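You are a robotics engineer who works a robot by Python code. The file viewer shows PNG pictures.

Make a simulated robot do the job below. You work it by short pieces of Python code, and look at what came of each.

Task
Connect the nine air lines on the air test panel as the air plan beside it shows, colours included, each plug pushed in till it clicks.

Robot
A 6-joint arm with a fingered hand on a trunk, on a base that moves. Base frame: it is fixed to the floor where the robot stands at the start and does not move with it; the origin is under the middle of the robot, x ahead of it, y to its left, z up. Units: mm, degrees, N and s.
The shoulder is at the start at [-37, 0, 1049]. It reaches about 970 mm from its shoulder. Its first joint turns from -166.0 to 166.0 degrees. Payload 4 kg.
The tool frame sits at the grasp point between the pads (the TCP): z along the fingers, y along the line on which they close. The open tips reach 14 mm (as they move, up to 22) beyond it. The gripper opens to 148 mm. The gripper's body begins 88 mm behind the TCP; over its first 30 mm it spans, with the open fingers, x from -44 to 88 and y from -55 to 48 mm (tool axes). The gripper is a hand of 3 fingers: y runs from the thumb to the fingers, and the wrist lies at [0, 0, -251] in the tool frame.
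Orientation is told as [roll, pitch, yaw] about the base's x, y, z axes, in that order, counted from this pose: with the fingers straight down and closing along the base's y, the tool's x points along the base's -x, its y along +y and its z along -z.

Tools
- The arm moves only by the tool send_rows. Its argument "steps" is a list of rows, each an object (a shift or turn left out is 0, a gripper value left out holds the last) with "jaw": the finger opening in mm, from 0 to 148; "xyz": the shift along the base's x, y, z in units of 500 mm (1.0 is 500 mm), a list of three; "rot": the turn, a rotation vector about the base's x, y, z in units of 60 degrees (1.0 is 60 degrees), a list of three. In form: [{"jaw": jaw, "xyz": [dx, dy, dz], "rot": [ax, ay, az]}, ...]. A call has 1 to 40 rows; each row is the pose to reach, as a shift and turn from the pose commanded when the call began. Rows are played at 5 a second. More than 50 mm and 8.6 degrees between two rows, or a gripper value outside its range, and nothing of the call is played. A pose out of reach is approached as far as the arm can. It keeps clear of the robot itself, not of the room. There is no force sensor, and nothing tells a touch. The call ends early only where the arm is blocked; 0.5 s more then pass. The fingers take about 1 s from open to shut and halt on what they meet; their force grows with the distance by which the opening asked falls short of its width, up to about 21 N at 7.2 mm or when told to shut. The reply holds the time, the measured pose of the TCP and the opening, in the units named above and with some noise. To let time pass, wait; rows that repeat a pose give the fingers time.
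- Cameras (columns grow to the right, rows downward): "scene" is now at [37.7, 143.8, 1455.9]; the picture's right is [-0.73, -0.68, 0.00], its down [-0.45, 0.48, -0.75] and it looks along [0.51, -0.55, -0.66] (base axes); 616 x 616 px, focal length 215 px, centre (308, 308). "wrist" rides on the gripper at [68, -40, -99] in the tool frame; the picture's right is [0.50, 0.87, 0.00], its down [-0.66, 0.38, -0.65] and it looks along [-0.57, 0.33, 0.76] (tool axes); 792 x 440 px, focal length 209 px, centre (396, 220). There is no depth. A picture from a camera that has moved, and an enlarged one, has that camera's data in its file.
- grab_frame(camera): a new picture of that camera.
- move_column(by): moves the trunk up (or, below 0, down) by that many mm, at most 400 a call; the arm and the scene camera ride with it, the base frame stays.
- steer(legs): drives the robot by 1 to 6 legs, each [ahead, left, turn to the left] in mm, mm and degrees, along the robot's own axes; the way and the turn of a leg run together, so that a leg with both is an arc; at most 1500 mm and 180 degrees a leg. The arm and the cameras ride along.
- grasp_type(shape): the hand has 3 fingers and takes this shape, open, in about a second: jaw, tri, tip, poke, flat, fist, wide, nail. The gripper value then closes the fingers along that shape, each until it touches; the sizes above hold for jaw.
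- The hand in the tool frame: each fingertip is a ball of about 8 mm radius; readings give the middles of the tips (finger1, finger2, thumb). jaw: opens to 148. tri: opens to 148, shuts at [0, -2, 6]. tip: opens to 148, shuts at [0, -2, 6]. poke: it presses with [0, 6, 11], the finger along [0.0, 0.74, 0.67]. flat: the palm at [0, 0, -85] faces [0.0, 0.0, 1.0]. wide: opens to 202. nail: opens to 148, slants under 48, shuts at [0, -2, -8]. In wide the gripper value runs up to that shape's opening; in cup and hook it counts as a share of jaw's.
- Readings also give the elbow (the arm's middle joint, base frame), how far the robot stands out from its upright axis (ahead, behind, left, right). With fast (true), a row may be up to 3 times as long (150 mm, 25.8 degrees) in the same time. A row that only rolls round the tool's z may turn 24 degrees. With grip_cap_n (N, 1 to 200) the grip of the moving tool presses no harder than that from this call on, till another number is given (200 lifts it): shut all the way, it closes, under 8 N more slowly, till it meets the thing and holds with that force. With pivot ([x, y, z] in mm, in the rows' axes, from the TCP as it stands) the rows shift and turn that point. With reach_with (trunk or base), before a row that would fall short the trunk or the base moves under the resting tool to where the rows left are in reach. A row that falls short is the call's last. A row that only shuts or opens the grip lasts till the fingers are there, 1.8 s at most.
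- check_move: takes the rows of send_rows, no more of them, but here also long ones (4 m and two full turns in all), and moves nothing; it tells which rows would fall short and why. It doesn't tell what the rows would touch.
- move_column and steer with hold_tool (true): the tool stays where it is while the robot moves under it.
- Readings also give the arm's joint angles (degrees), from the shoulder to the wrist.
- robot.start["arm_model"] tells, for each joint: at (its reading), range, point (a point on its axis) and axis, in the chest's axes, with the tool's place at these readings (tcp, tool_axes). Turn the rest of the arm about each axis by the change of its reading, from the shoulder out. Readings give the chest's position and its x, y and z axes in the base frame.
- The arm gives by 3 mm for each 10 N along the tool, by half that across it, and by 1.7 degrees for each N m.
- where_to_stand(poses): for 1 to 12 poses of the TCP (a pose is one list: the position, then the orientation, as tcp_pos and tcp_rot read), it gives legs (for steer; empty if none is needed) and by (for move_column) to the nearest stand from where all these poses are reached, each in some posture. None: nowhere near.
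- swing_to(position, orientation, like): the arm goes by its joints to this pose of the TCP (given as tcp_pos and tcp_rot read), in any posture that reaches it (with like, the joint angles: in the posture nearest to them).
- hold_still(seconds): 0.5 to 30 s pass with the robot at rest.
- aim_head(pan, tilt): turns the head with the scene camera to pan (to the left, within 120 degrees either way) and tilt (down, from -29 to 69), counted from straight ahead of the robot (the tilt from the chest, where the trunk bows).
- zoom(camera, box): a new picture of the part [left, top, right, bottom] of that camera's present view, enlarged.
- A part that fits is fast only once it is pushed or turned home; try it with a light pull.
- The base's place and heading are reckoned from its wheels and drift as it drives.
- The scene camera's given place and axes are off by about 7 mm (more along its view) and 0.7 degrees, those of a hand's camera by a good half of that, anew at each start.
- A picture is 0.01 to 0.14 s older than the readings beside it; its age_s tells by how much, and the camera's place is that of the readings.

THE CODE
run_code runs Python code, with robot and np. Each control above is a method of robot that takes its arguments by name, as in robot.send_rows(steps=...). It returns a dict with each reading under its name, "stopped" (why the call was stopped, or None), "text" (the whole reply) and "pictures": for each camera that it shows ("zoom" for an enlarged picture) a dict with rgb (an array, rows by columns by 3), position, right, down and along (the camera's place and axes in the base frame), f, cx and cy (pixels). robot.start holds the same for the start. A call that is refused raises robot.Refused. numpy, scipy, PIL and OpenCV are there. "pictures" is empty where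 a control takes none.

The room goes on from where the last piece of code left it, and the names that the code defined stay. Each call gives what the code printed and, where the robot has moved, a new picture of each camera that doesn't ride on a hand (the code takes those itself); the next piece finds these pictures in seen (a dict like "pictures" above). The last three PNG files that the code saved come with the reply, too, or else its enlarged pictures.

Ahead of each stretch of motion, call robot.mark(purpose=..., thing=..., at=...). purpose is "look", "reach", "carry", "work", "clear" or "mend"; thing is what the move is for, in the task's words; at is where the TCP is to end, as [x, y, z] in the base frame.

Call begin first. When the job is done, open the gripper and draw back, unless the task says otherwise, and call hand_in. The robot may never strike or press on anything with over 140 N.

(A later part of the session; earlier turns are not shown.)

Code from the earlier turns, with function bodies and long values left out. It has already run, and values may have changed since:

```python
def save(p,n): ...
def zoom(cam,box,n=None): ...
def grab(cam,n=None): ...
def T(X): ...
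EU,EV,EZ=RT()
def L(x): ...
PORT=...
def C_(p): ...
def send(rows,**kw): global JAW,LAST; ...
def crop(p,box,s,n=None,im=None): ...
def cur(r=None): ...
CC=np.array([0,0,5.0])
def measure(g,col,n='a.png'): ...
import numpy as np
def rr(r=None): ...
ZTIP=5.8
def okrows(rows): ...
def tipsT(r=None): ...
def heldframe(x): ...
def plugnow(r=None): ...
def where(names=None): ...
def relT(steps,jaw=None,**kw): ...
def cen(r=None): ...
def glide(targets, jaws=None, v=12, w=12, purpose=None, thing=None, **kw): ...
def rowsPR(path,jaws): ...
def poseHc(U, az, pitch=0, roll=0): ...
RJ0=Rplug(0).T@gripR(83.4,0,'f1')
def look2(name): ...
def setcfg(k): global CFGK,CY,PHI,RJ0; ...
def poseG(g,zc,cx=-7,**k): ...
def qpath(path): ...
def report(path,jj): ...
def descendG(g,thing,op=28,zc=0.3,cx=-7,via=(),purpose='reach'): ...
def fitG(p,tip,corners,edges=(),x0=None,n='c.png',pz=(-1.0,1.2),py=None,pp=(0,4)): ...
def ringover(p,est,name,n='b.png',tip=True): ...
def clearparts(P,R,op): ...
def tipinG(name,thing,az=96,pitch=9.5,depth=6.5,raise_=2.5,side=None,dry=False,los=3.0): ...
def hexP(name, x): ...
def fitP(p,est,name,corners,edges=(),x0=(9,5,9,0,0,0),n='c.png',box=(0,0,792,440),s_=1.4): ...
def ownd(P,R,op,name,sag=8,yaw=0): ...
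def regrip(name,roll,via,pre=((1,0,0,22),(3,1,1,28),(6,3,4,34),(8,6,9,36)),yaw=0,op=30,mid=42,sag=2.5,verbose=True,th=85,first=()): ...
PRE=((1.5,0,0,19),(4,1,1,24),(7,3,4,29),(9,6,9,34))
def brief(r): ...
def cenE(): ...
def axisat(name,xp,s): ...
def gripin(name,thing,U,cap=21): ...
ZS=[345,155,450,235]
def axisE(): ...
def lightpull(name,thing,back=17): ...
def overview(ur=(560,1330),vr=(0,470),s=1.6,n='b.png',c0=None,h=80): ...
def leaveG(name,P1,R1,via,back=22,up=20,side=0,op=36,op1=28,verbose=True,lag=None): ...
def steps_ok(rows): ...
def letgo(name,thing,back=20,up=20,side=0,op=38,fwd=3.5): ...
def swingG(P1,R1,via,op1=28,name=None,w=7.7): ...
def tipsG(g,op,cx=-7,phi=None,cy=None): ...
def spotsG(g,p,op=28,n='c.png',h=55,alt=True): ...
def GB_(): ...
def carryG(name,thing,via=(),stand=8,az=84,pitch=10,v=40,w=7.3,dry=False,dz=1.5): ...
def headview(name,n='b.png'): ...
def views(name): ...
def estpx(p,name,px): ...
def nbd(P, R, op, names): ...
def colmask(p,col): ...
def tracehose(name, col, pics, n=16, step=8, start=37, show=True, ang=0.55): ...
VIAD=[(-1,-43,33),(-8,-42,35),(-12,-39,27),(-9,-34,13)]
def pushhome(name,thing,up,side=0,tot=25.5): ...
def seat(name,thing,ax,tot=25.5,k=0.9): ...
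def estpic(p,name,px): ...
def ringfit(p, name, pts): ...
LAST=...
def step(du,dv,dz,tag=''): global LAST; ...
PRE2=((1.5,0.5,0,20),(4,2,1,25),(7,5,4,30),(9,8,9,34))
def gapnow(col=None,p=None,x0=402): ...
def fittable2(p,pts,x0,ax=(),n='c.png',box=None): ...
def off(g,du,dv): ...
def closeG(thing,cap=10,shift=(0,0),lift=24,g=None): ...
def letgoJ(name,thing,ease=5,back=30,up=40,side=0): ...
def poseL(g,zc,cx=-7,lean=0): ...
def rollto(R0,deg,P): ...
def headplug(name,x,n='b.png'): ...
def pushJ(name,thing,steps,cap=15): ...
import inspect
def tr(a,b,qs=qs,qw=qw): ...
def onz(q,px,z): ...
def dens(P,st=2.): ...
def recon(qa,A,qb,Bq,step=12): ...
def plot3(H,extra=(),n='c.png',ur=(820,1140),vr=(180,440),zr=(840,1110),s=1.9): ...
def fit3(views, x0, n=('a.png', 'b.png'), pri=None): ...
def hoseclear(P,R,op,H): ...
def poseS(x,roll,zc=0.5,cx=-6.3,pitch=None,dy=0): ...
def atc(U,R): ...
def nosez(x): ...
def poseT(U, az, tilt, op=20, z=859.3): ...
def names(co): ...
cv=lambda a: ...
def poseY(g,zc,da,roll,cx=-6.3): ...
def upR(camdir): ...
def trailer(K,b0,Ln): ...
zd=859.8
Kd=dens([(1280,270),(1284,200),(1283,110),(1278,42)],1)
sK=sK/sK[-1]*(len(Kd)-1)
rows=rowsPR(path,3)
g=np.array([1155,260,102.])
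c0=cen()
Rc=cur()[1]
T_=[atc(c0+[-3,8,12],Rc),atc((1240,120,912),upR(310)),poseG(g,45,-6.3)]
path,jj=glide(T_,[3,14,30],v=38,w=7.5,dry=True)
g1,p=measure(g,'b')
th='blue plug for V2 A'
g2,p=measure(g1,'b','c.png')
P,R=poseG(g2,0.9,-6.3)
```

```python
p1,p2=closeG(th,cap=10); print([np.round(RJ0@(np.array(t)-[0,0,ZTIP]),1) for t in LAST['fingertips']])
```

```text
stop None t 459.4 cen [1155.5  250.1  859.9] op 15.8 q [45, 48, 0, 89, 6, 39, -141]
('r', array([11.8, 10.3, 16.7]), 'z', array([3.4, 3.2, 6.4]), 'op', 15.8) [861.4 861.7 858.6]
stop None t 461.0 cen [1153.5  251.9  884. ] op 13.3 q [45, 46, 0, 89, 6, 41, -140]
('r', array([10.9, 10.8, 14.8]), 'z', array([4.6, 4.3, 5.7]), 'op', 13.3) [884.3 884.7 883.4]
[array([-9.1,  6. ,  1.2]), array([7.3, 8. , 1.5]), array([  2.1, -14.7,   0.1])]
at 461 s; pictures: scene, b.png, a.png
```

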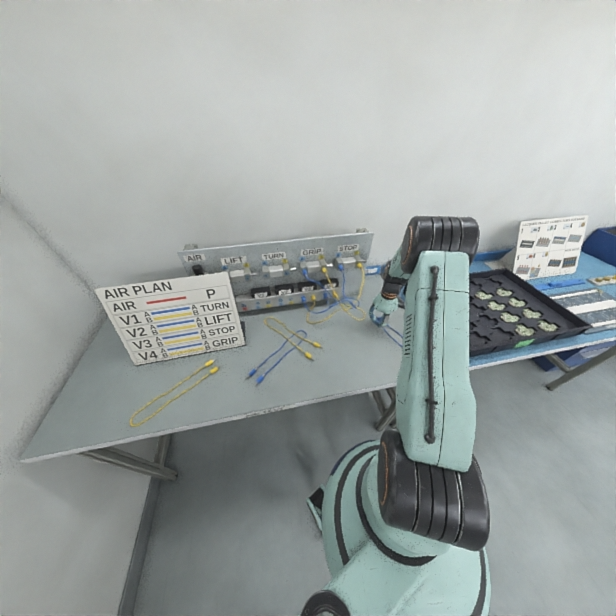

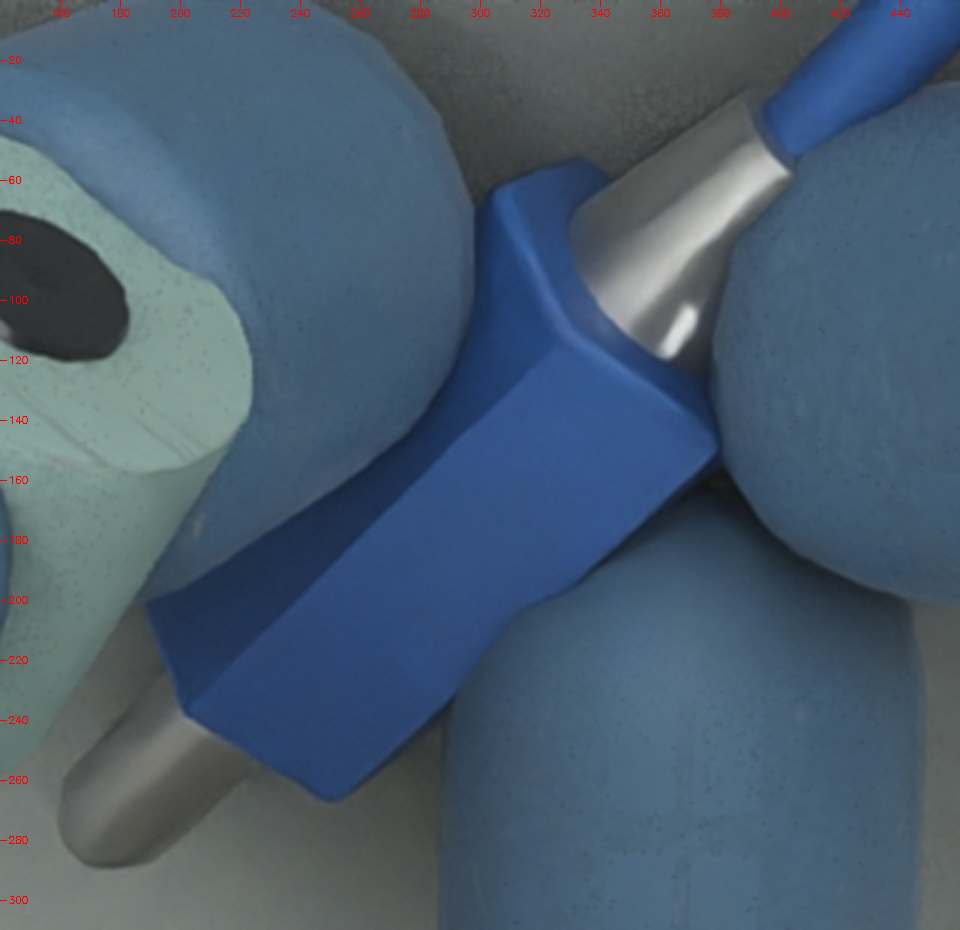

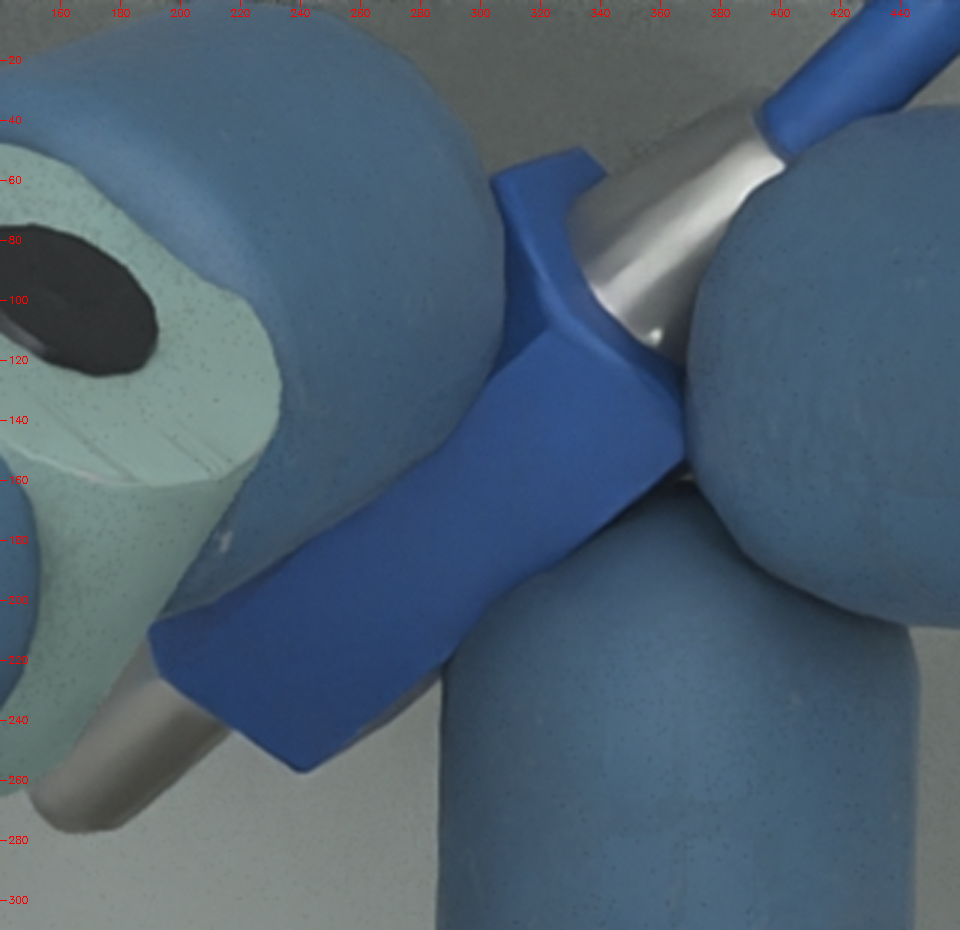

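```python
x=fitG(p2,(161,268),[(334,49),(303,58),(326,109),(241,257),(192,222)],pz=(-1.5,1.2),py=(-3.7,1.5),pp=(0,4)); HT,HR=heldframe(x); print(plugnow())
via=[poseHc((1125,195,888),122,3),poseHc((1040,160,900),138,5),poseHc((900,190,915),135,8),poseHc((785,300,927),108,9.5)]
carryG('V2A',th,via=via,az=96,pitch=9.5,dry=True)
```

```text
in hand [ 8.  -3.5 -2.7 -6.7  0.3  3.5] tip [35.8 -6.8 -2.5] cost 20.3
(array([1150.5,  288.2,  881. ]), np.float64(98.7), np.float64(0.7))
18 rows {'panel': 15.6, 'cam': 100.7, 'seated': 51.2, 'table': 25.3} q [   6.   26.   73.   -1.   23. -185.] [ 47.  48. 123.  20.  44. -94.] end [  6.  48.  73.  -1.  44. -95.]
tip v max 414.0
would fall short: row 5, 6, 7, 8 (row 5: joint 6 at its end (1 is at the shoulder); short by 8.0 mm and 3.0 degrees; another posture of the arm reaches the last pose; with reach_with the robot looks for a place from which the rows are in reach)
fingertips at the last pose, as now bent (base frame):
at 461 s; pictures: scene, c.png
```

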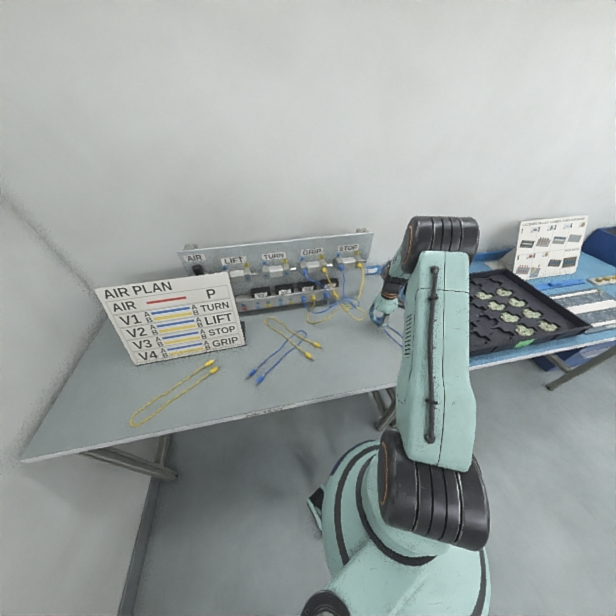

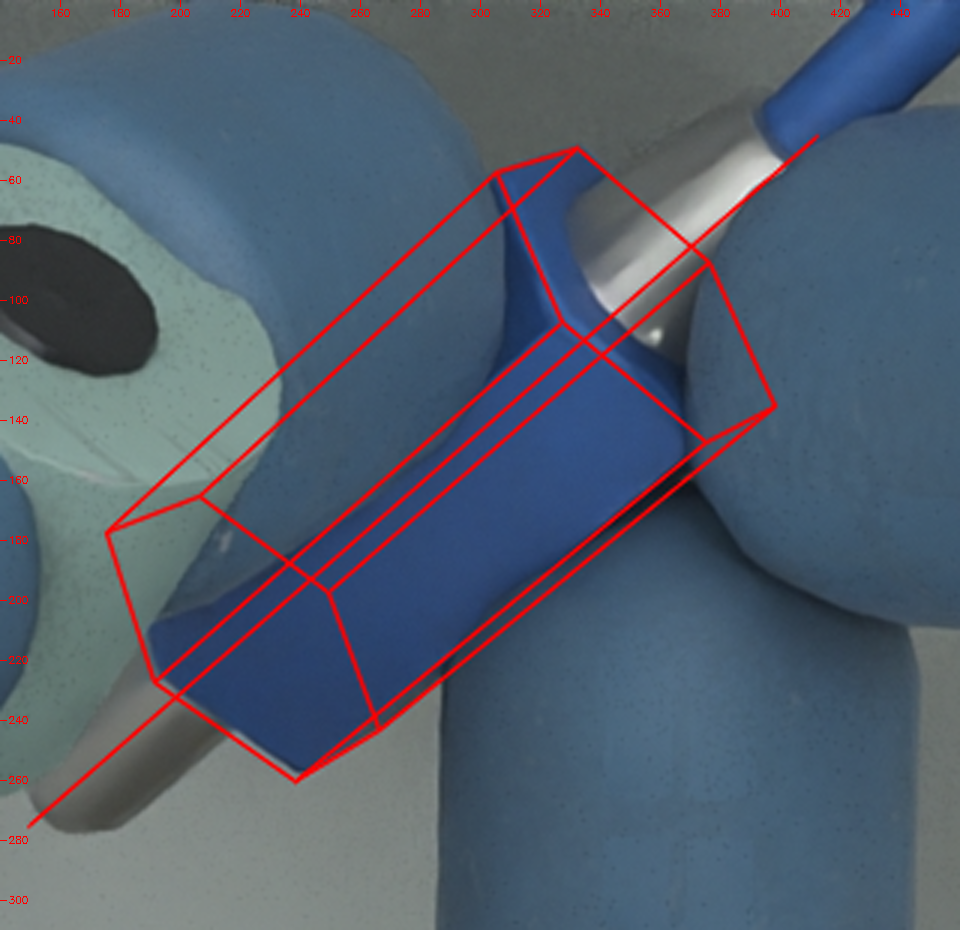

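```python
via=[poseHc((1125,195,888),107,2),poseHc((1040,160,900),117,3),poseHc((900,190,915),125,6),poseHc((785,300,927),106,9.5)]
p3=carryG('V2A',th,via=via,az=96,pitch=9.5); overview((560,1330),(0,470),1.4,'c.png',h=95)
```

```text
16 rows {'panel': 15.6, 'cam': 100.7, 'seated': 51.2, 'table': 26.3} q [   6.   26.   73.   -1.   23. -158.] [ 46.  48. 123.  13.  44. -94.] end [  6.  48.  73.  -1.  44. -95.]
tip v max 414.0
stop None t 464.6 cen [764.3 380.2 922.6] op 12.8 q [7, 49, 0, 72, -1, 45, -95]
('r', array([10.9, 10.5, 14.8]), 'z', array([4.6, 3.6, 5.7]), 'op', 12.8)
V2A [-0.9  0.   0.7] 0.7 0.66
V2B [-1.4 -0.   0.4] 0.54 0.09
V1B [ 6.  -0.  -5.6] -0.03 0.13
V1A [ 0.7 -0.   0.9] 0.85 0.73
fix (table axes) [ 1.6 -0.7  0.1] [-0.   0.   0.1] cost 0.5
(array([764.6, 416.8, 924.6]), np.float64(96.2), np.float64(9.1))
at 465 s; pictures: scene, a.png, b.png, c.png
```

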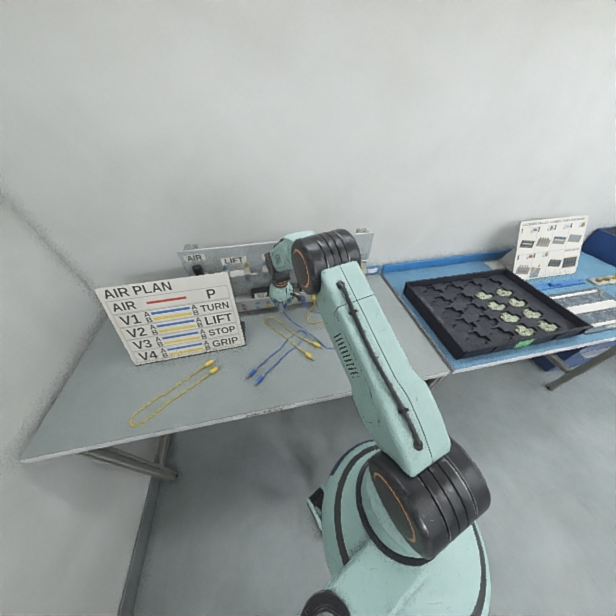

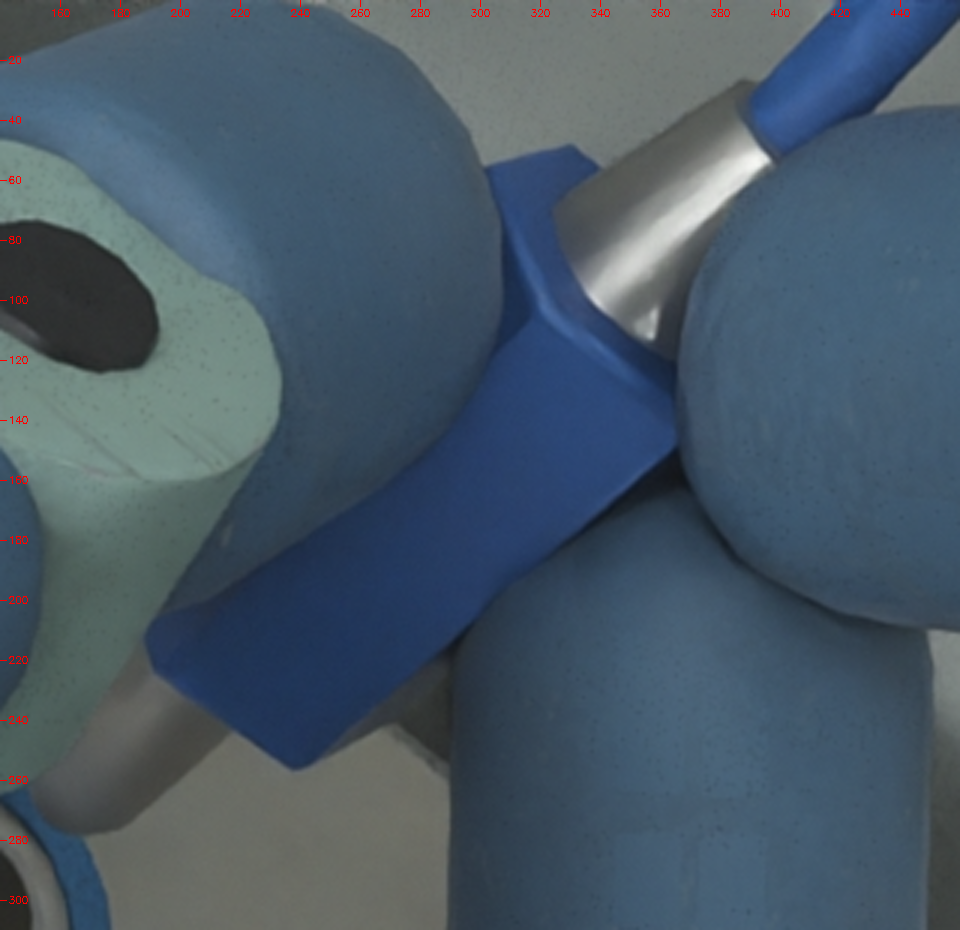

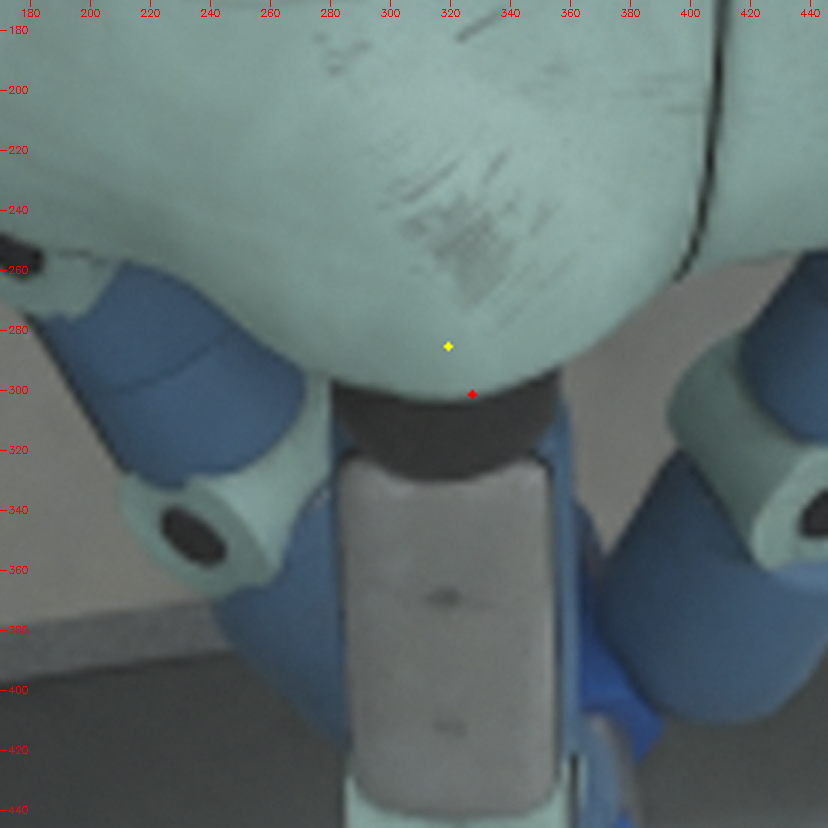

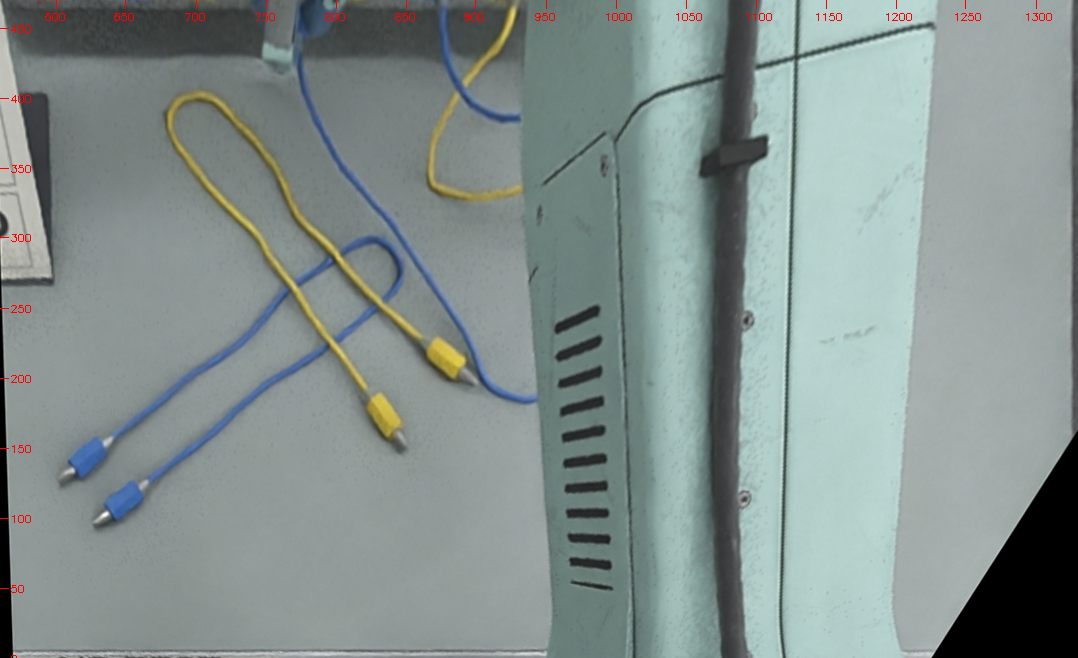

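```python
x=fitG(p3,(161,269),[(330,48),(301,55),(321,105),(238,257),(191,222)],pz=(-1.5,1.2),py=(-3.7,1.5),pp=(0,4)); HT,HR=heldframe(x); print(plugnow())
tipinG('V2A',th,az=96,pitch=9.5,depth=7,raise_=2.5); pw=views('V2A'); crop(pw,(100,60,420,380),3,'a.png')
```

```text
in hand [ 8.2 -3.6 -3.  -6.1  1.2  5.1] tip [36.1 -6.6 -2.4] cost 15.1
(array([764.4, 417. , 924.8]), np.float64(96.9), np.float64(10.1))
sight [-0.4  0.7 -0.6] (np.float64(6.2), np.float64(-0.2), np.float64(-0.2)) from [ 1.2 -5.  -1.3]
stop None t 466.7 cen [760.3 388.7 926.7] op 12.9 q [6, 50, 0, 69, -1, 48, -94]
('r', array([10.9, 10. , 14.8]), 'z', array([4.6, 3.5, 5.7]), 'op', 12.9) (array([759.4, 425.5, 928.8]), np.float64(95.7), np.float64(9.6))
at 467 s; pictures: scene, c.png, b.png, a.png
```

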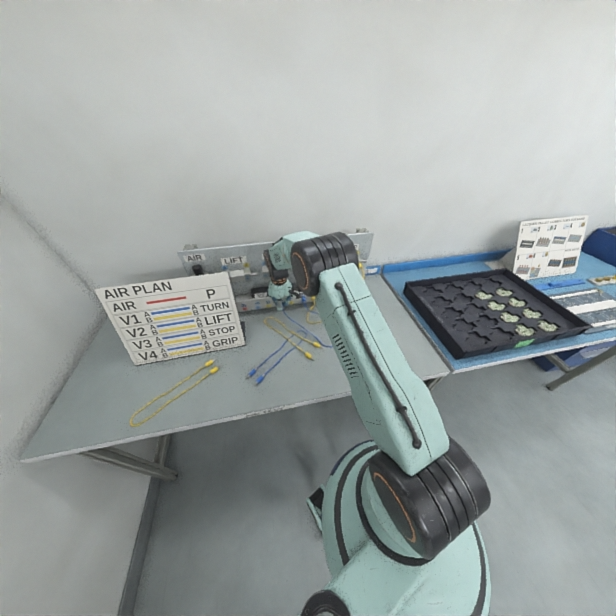

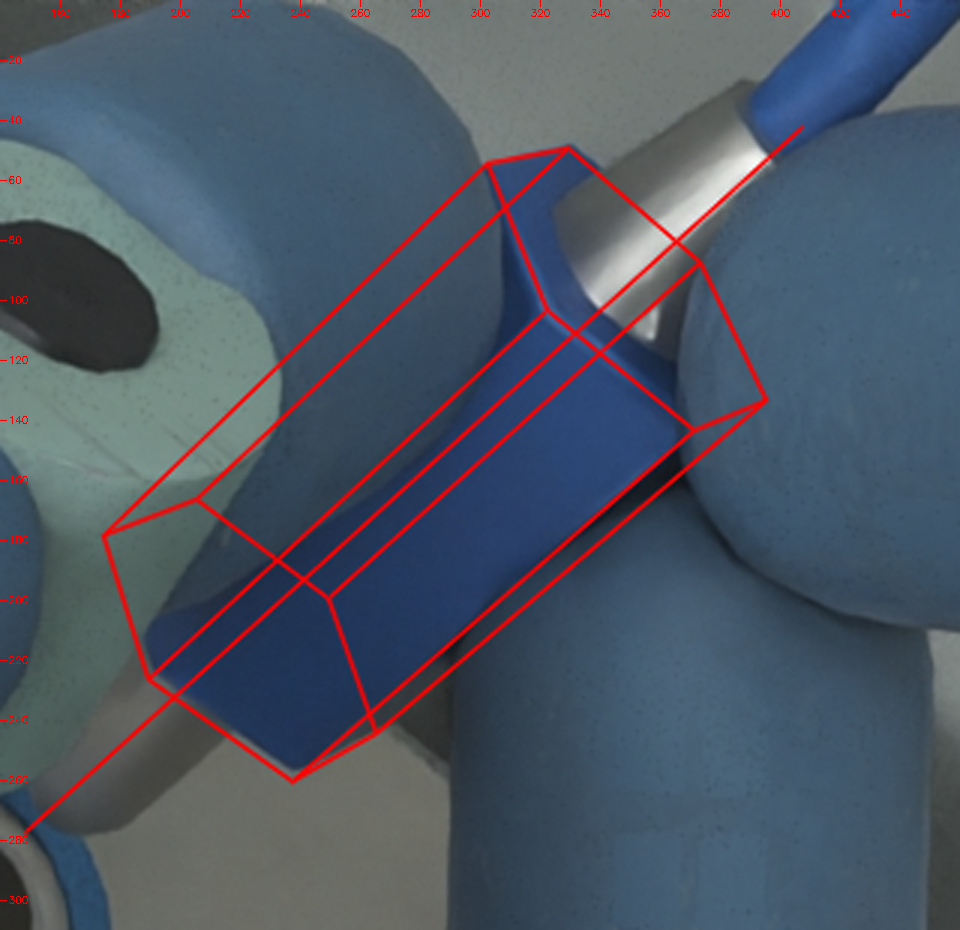

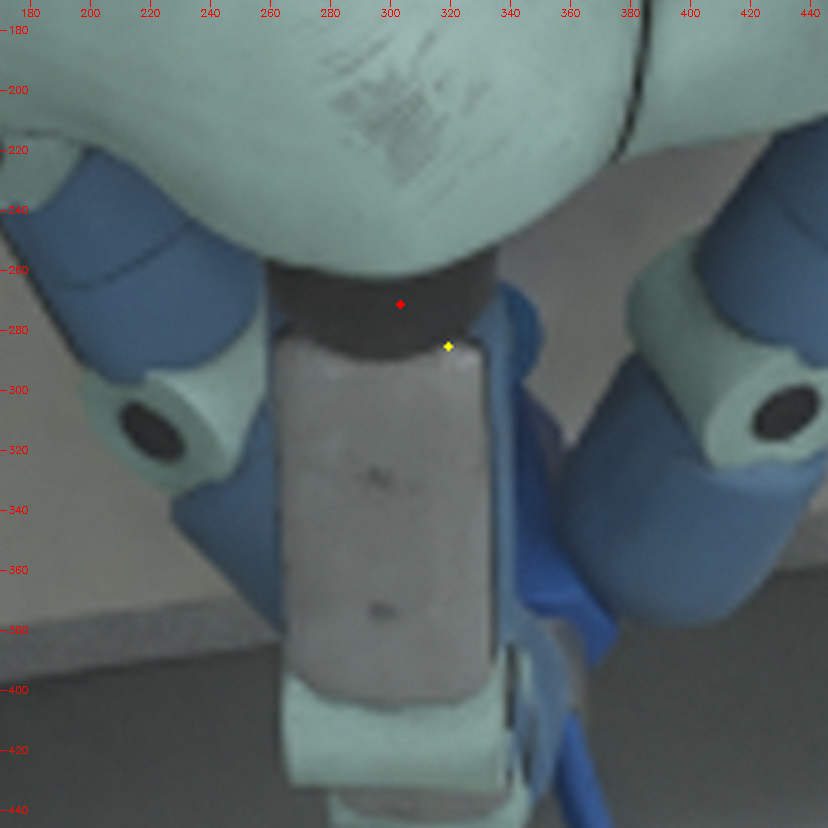

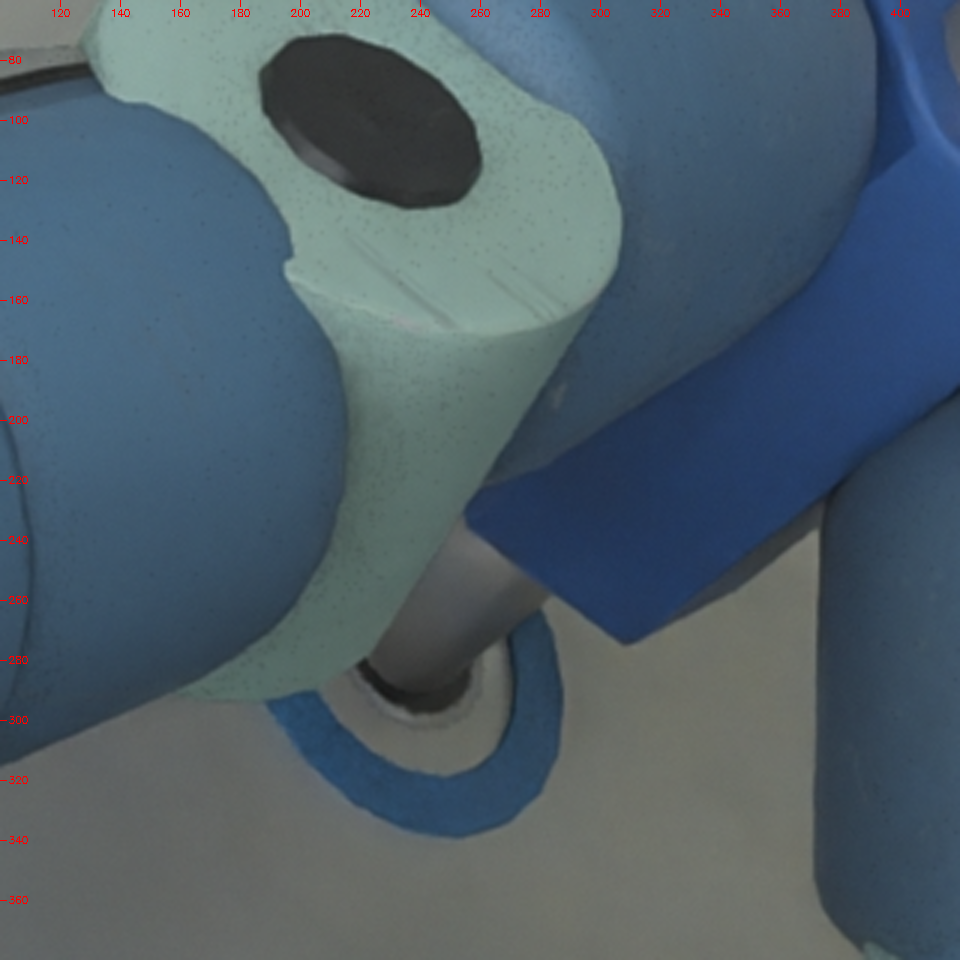

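```python
crop(pw,(180,0,520,340),2.8,'a.png')
cv_=lambda a,pa,pb:((np.array(a,float)-[pa['cx'],pa['cy']])*pb['f']/pa['f']+[pb['cx'],pb['cy']])
cs=[cv_(a,p3,pw).round(0) for a in [(330,48),(301,55),(321,105),(238,257),(191,222)]]; print(cs)
est=estpx(pw,'V2A',(237,279))
xp=fitP(pw,est,'V2A',cs[:3]+[(309,276),(256,238)],x0=(11,6,9,0,0,0),box=(150,0,500,350),s_=2.6)
print(clearparts(*cur(),8.2),plugnow())
```

```text
[array([420.,  43.]), array([387.,  51.]), array([410., 109.]), array([315., 283.]), array([261., 243.])]
fix (table axes) [ 2.6  0.5 -1.2] [ 0.   0.  -0.1] cost 1.1
gap,yaw,pitch,roll,du,dz [11.1  5.   6.8  5.   0.4 -0.5] depth 4.4 cost 5.9 sd [0.4 0.5 0.9]
(np.float64(9.1), np.float64(2.9), np.float64(2.9)) (array([762.7, 426. , 927.9]), np.float64(95.7), np.float64(9.6))
at 467 s; pictures: a.png, c.png
```

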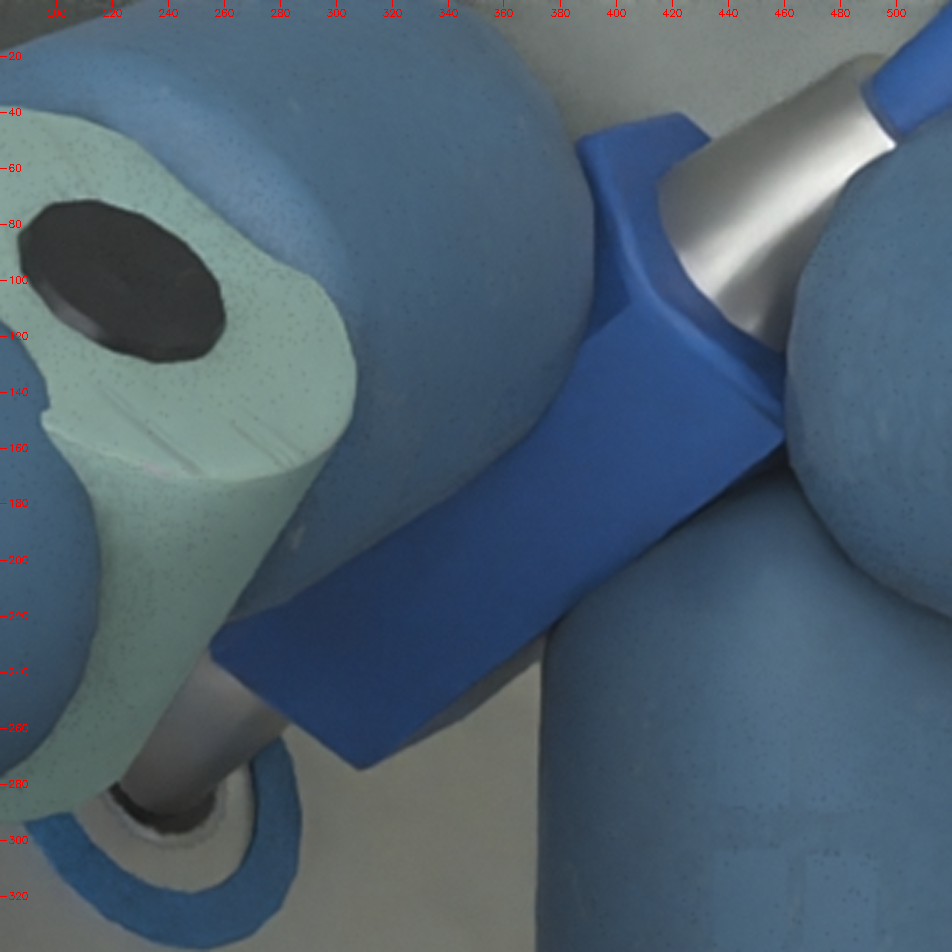

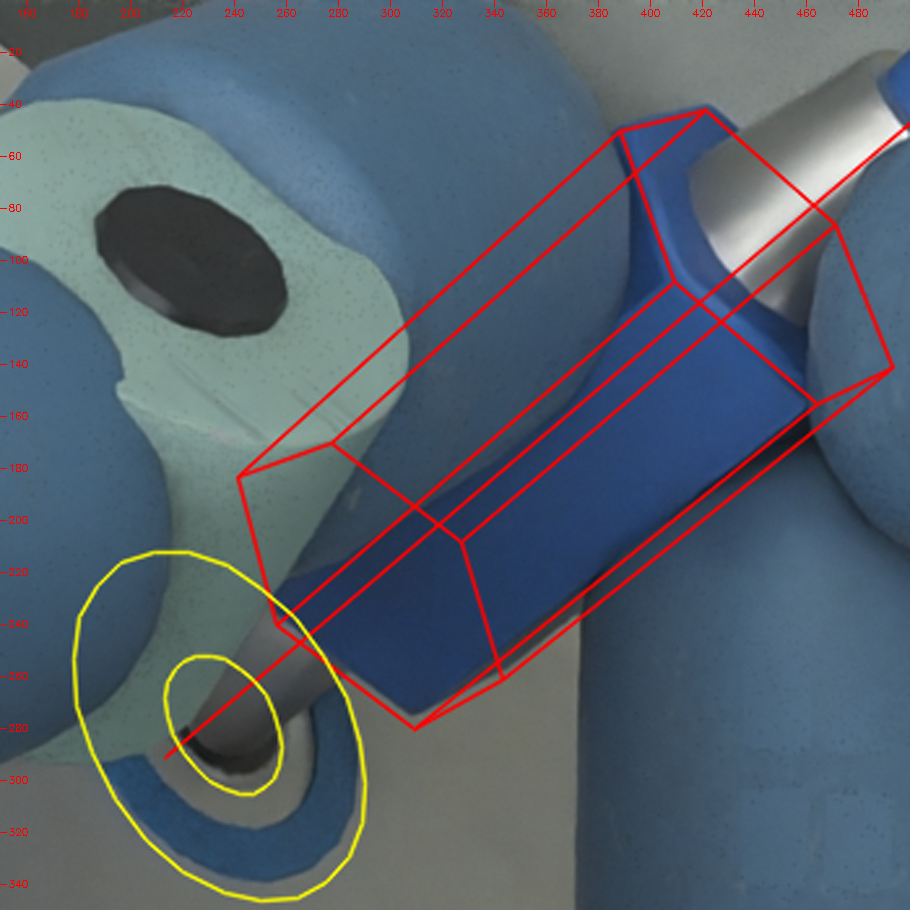

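```python
c0=cen(); robot.mark(purpose='work',thing=th,at=L(cur()[0]+EV*3+EZ*3))
relT([(-0.5,0.5,1.5),(-1.2,1.8,3),(-1.4,3.5,3.5)],3); print(rr(),(cen()-c0).round(1))
pw=zoom('wrist',[335,180,445,255]); crop(pw,(180,0,520,340),2.8,'a.png')
```

```text
stop None t 467.8 cen [759.7 392.5 930.4] op 12.2 q [6, 50, 0, 67, -1, 49, -94]
('r', array([ 9.2,  9.4, 14.8]), 'z', array([3.3, 2.9, 5.7]), 'op', 12.2) [-0.7  3.8  3.7]
at 468 s; pictures: scene, a.png
```

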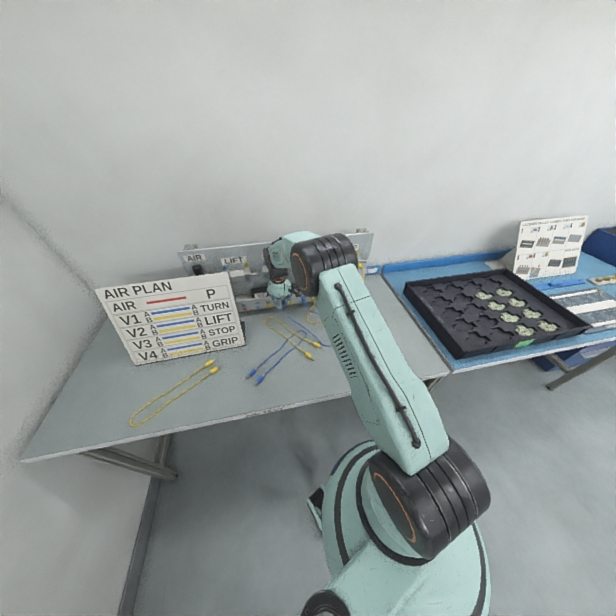

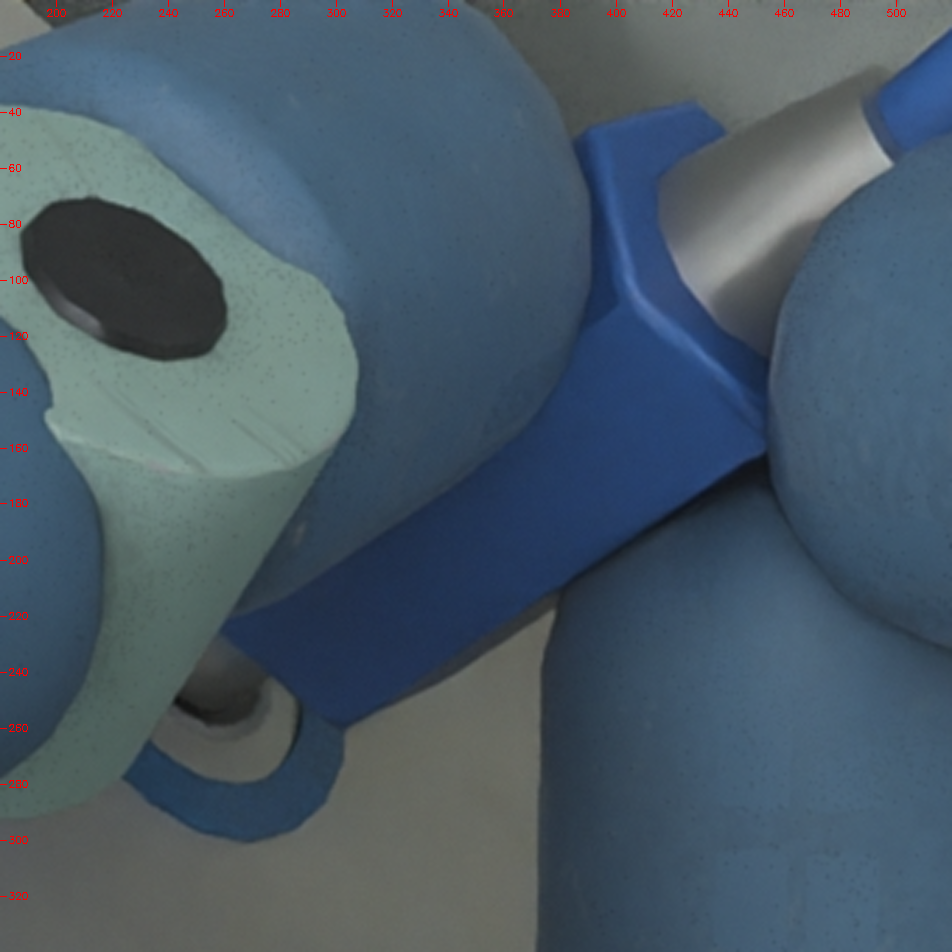

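```python
est=estpx(pw,'V2A',(253,236))
xp=fitP(pw,est,'V2A',[(428,36),(388,46),(405,106),(302,260),(260,226)],x0=(8,3,2,0,0,0),box=(150,0,500,350),s_=2.6)
print(PRE,PRE2,VIAD,ZS,CC)
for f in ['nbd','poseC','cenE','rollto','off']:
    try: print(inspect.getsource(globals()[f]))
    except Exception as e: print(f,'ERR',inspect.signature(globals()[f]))
pp,rows=regrip('V2A',135,[(3,-44,29),(8,-41,27),(7,-35,14)],pre=PRE,first=[-EV*1.5-EZ*1.0])
```

```text
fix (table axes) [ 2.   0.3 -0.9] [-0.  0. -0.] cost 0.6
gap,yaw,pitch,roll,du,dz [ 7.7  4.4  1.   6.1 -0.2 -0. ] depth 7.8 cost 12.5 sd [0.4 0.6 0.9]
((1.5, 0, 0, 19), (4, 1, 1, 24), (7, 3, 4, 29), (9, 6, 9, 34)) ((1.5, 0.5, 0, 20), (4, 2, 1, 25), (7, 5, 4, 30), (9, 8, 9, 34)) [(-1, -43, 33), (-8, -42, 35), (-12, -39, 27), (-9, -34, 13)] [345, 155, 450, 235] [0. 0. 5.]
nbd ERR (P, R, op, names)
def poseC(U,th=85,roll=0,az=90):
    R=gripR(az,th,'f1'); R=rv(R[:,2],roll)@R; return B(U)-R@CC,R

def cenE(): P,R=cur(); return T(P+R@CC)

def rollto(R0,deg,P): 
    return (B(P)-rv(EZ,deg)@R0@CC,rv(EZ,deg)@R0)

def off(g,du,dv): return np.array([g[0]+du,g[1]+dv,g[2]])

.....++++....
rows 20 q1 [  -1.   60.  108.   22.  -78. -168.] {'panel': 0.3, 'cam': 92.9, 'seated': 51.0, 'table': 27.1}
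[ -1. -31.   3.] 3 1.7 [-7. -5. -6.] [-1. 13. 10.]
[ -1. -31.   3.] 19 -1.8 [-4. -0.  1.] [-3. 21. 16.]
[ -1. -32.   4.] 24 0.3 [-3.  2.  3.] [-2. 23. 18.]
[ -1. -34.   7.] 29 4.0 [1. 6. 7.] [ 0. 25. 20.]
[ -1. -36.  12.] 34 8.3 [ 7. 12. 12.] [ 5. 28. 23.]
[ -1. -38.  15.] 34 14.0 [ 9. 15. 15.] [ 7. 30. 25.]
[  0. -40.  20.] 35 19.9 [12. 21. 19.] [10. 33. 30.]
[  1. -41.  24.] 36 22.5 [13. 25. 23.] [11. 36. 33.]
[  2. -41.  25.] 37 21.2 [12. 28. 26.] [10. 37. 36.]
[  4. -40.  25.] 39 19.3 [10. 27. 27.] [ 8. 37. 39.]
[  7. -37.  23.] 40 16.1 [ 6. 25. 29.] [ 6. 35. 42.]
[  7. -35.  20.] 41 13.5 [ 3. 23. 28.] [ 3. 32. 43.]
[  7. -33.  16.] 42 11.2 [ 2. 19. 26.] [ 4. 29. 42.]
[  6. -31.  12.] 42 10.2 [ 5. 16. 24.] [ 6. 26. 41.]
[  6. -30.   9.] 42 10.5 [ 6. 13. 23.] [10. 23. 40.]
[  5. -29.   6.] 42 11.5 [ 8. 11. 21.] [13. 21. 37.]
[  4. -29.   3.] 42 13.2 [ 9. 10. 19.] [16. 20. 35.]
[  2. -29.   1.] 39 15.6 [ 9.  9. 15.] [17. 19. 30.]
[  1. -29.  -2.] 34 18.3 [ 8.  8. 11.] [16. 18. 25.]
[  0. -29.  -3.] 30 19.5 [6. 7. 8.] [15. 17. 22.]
at 468 s; pictures: scene, c.png
```

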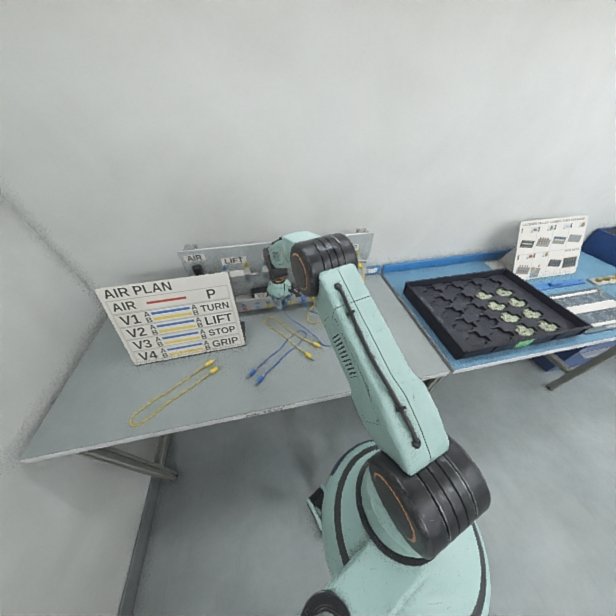

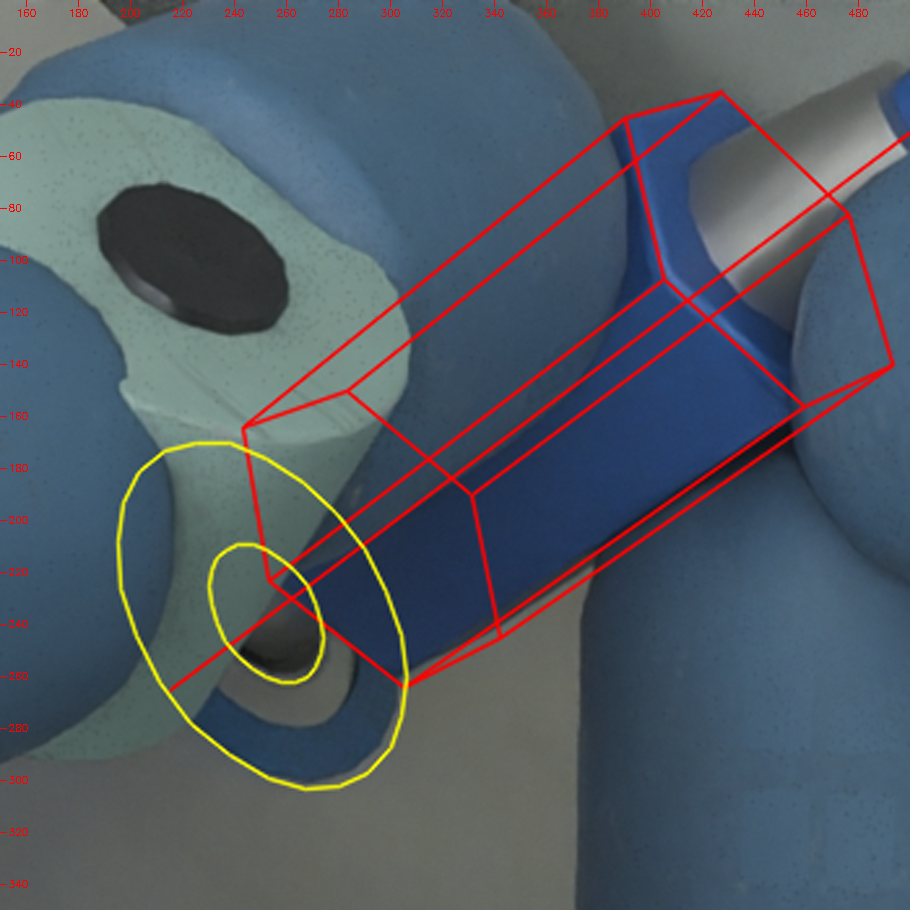

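```python
robot.mark(purpose='reach',thing=th,at=L(pp[-1][0]))
send(rows); print(rr())
est=where(['V2A','V2B','V1B','V1A']); pw=zoom('wrist',ZS); save(pw,'a.png'); grab('wrist','b.png'); print(cenE()-PORT['V2A'])
```

```text
stop None t 472.3 cen [760.7 393.3 924.6] op 30.8 q [-1, 59, 0, 109, 21, -79, -168]
('r', array([18.5, 18.8, 20.3]), 'z', array([4. , 4.6, 4.2]), 'op', 30.8)
V2A [-2.1  0.  -1.6] 0.39 0.1
V2B [-2.4 -0.  -1.8] 0.83 0.71
V1B [-2.5 -0.  -1.5] 0.73 0.66
V1A [-2.6 -0.  -1.5] 0.82 0.73
fix (table axes) [2.1 0.4 1.3] [-0.1 -0.   0. ] cost 0.9
[ -0.6 -28.7  -0.8]
at 472 s; pictures: scene, a.png, b.png
```

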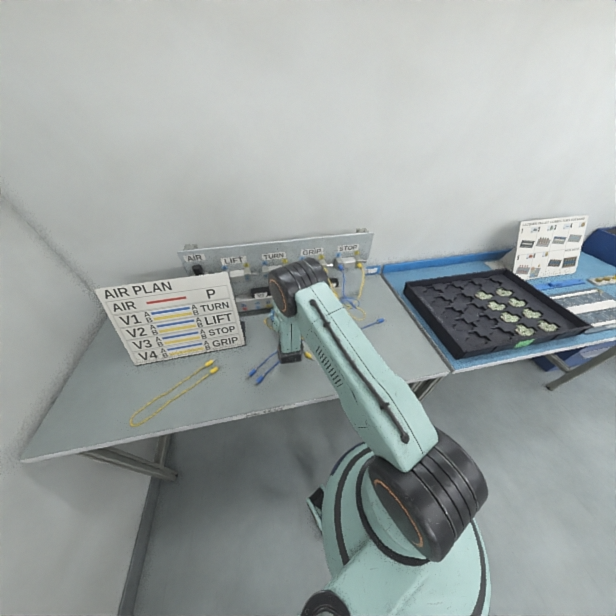

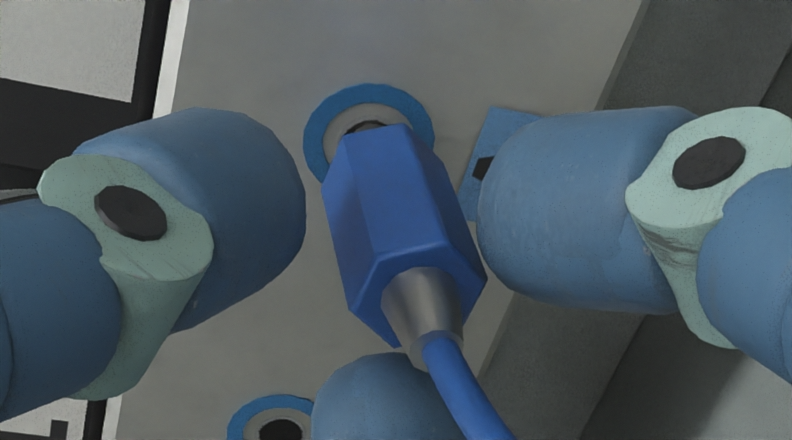

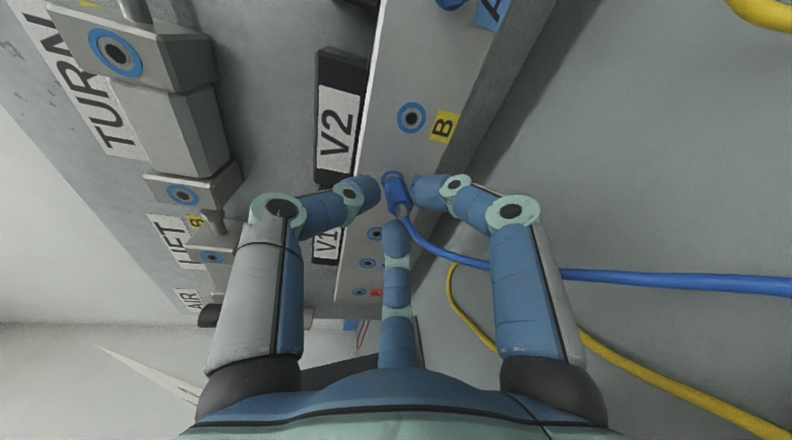

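```python
xp=fitP(pw,est,'V2A',[(344,134),(408,124),(447,243),(376,257),(350,312),(487,279),(322,186)],x0=(8,0,8,0,0,0),box=(250,60,560,400),s_=2.4)
print(axisat('V2A',xp,27.5)-PORT['V2A'])
```

```text
gap,yaw,pitch,roll,du,dz [ 7.5  1.3  4.4  7.   0.1 -0.6] depth 8.0 cost 6.3 sd [0.6 0.5 0.4]
[  0.7 -27.4  -2.7]
at 472 s; pictures: c.png
```

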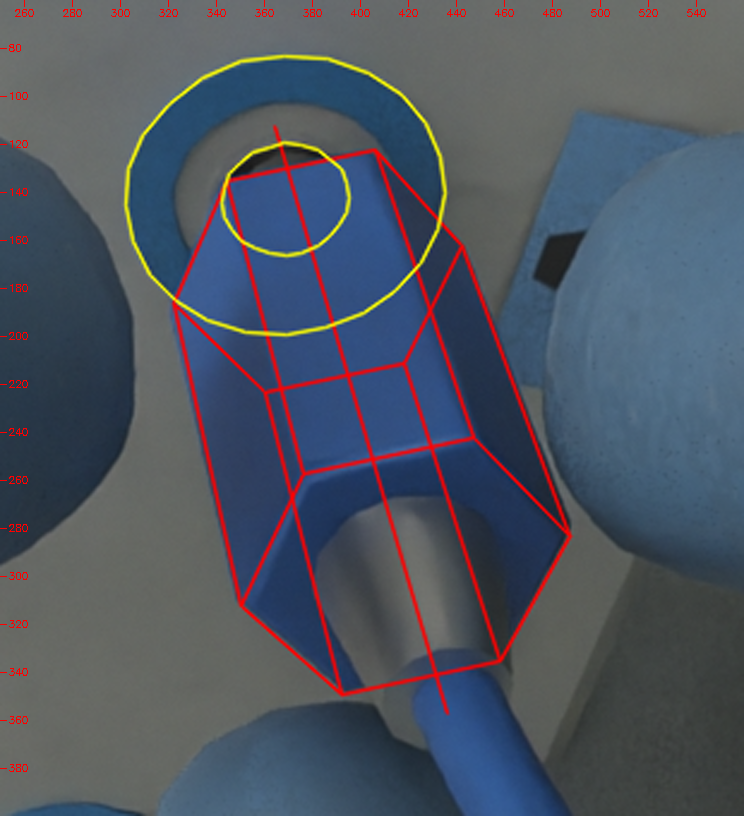

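```python
COL='b'; gripin('V2A',th,axisat('V2A',xp,26.5)); print(axisE()[0]-PORT['V2A'],axisE()[1]); p0=zoom('wrist',ZS,'a.png'); print(gapnow(p=p0))
```

```text
shift [ 1.3  2.3 -1.8]
stop None t 473.5 cen [761.7 395.3 923.3] op 21.2 q [0, 60, 0, 108, 21, -78, -168]
('r', array([12.5, 10.8, 13.6]), 'z', array([3.7, 2. , 2.7]), 'op', 21.2) [ -1.5 -26.7  -2.9]
[ -0.3 -28.8  -1.6] 12.31997367500605
(103.6, 143.6, 40.0)
at 474 s; pictures: scene, a.png
```

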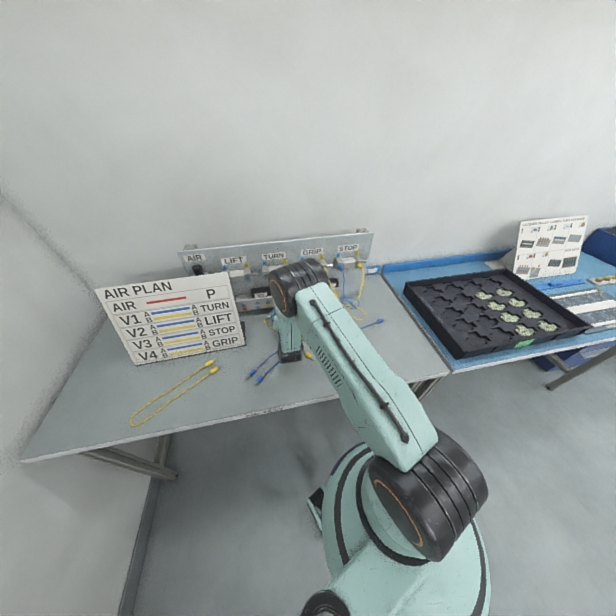

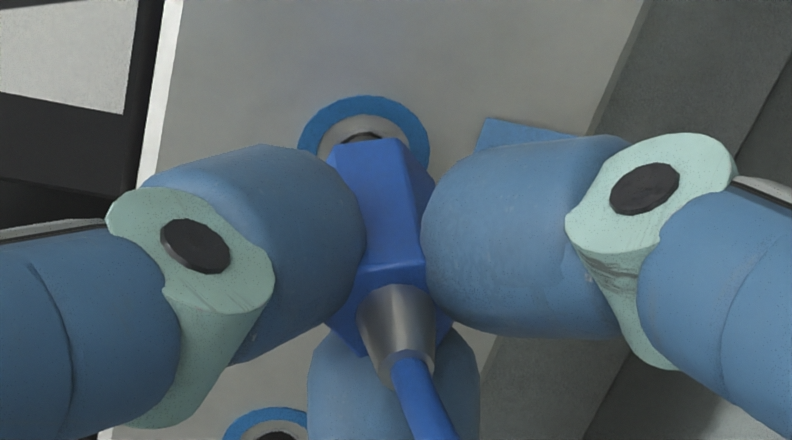

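```python
lag=pushhome('V2A',th,up=1.8,side=0.3,tot=22); p1=zoom('wrist',ZS,'a.png'); print(gapnow(p=p1),gapnow(p=p1,x0=370))
```

```text
stop None t 475.4 cen [762.  404.6 923.5] op 21.7 q [0, 60, 0, 106, 20, -76, -168]
('r', array([11.4, 10.8, 11.6]), 'z', array([1.9, 2. , 1. ]), 'op', 21.7) moved [0.3 9.3 0.2] lag 12.7 [ -1.2 -17.4  -2.7]
(139.0, 150.6, 11.6) (135.5, 152.6, 17.1)
at 475 s; pictures: scene, a.png
```

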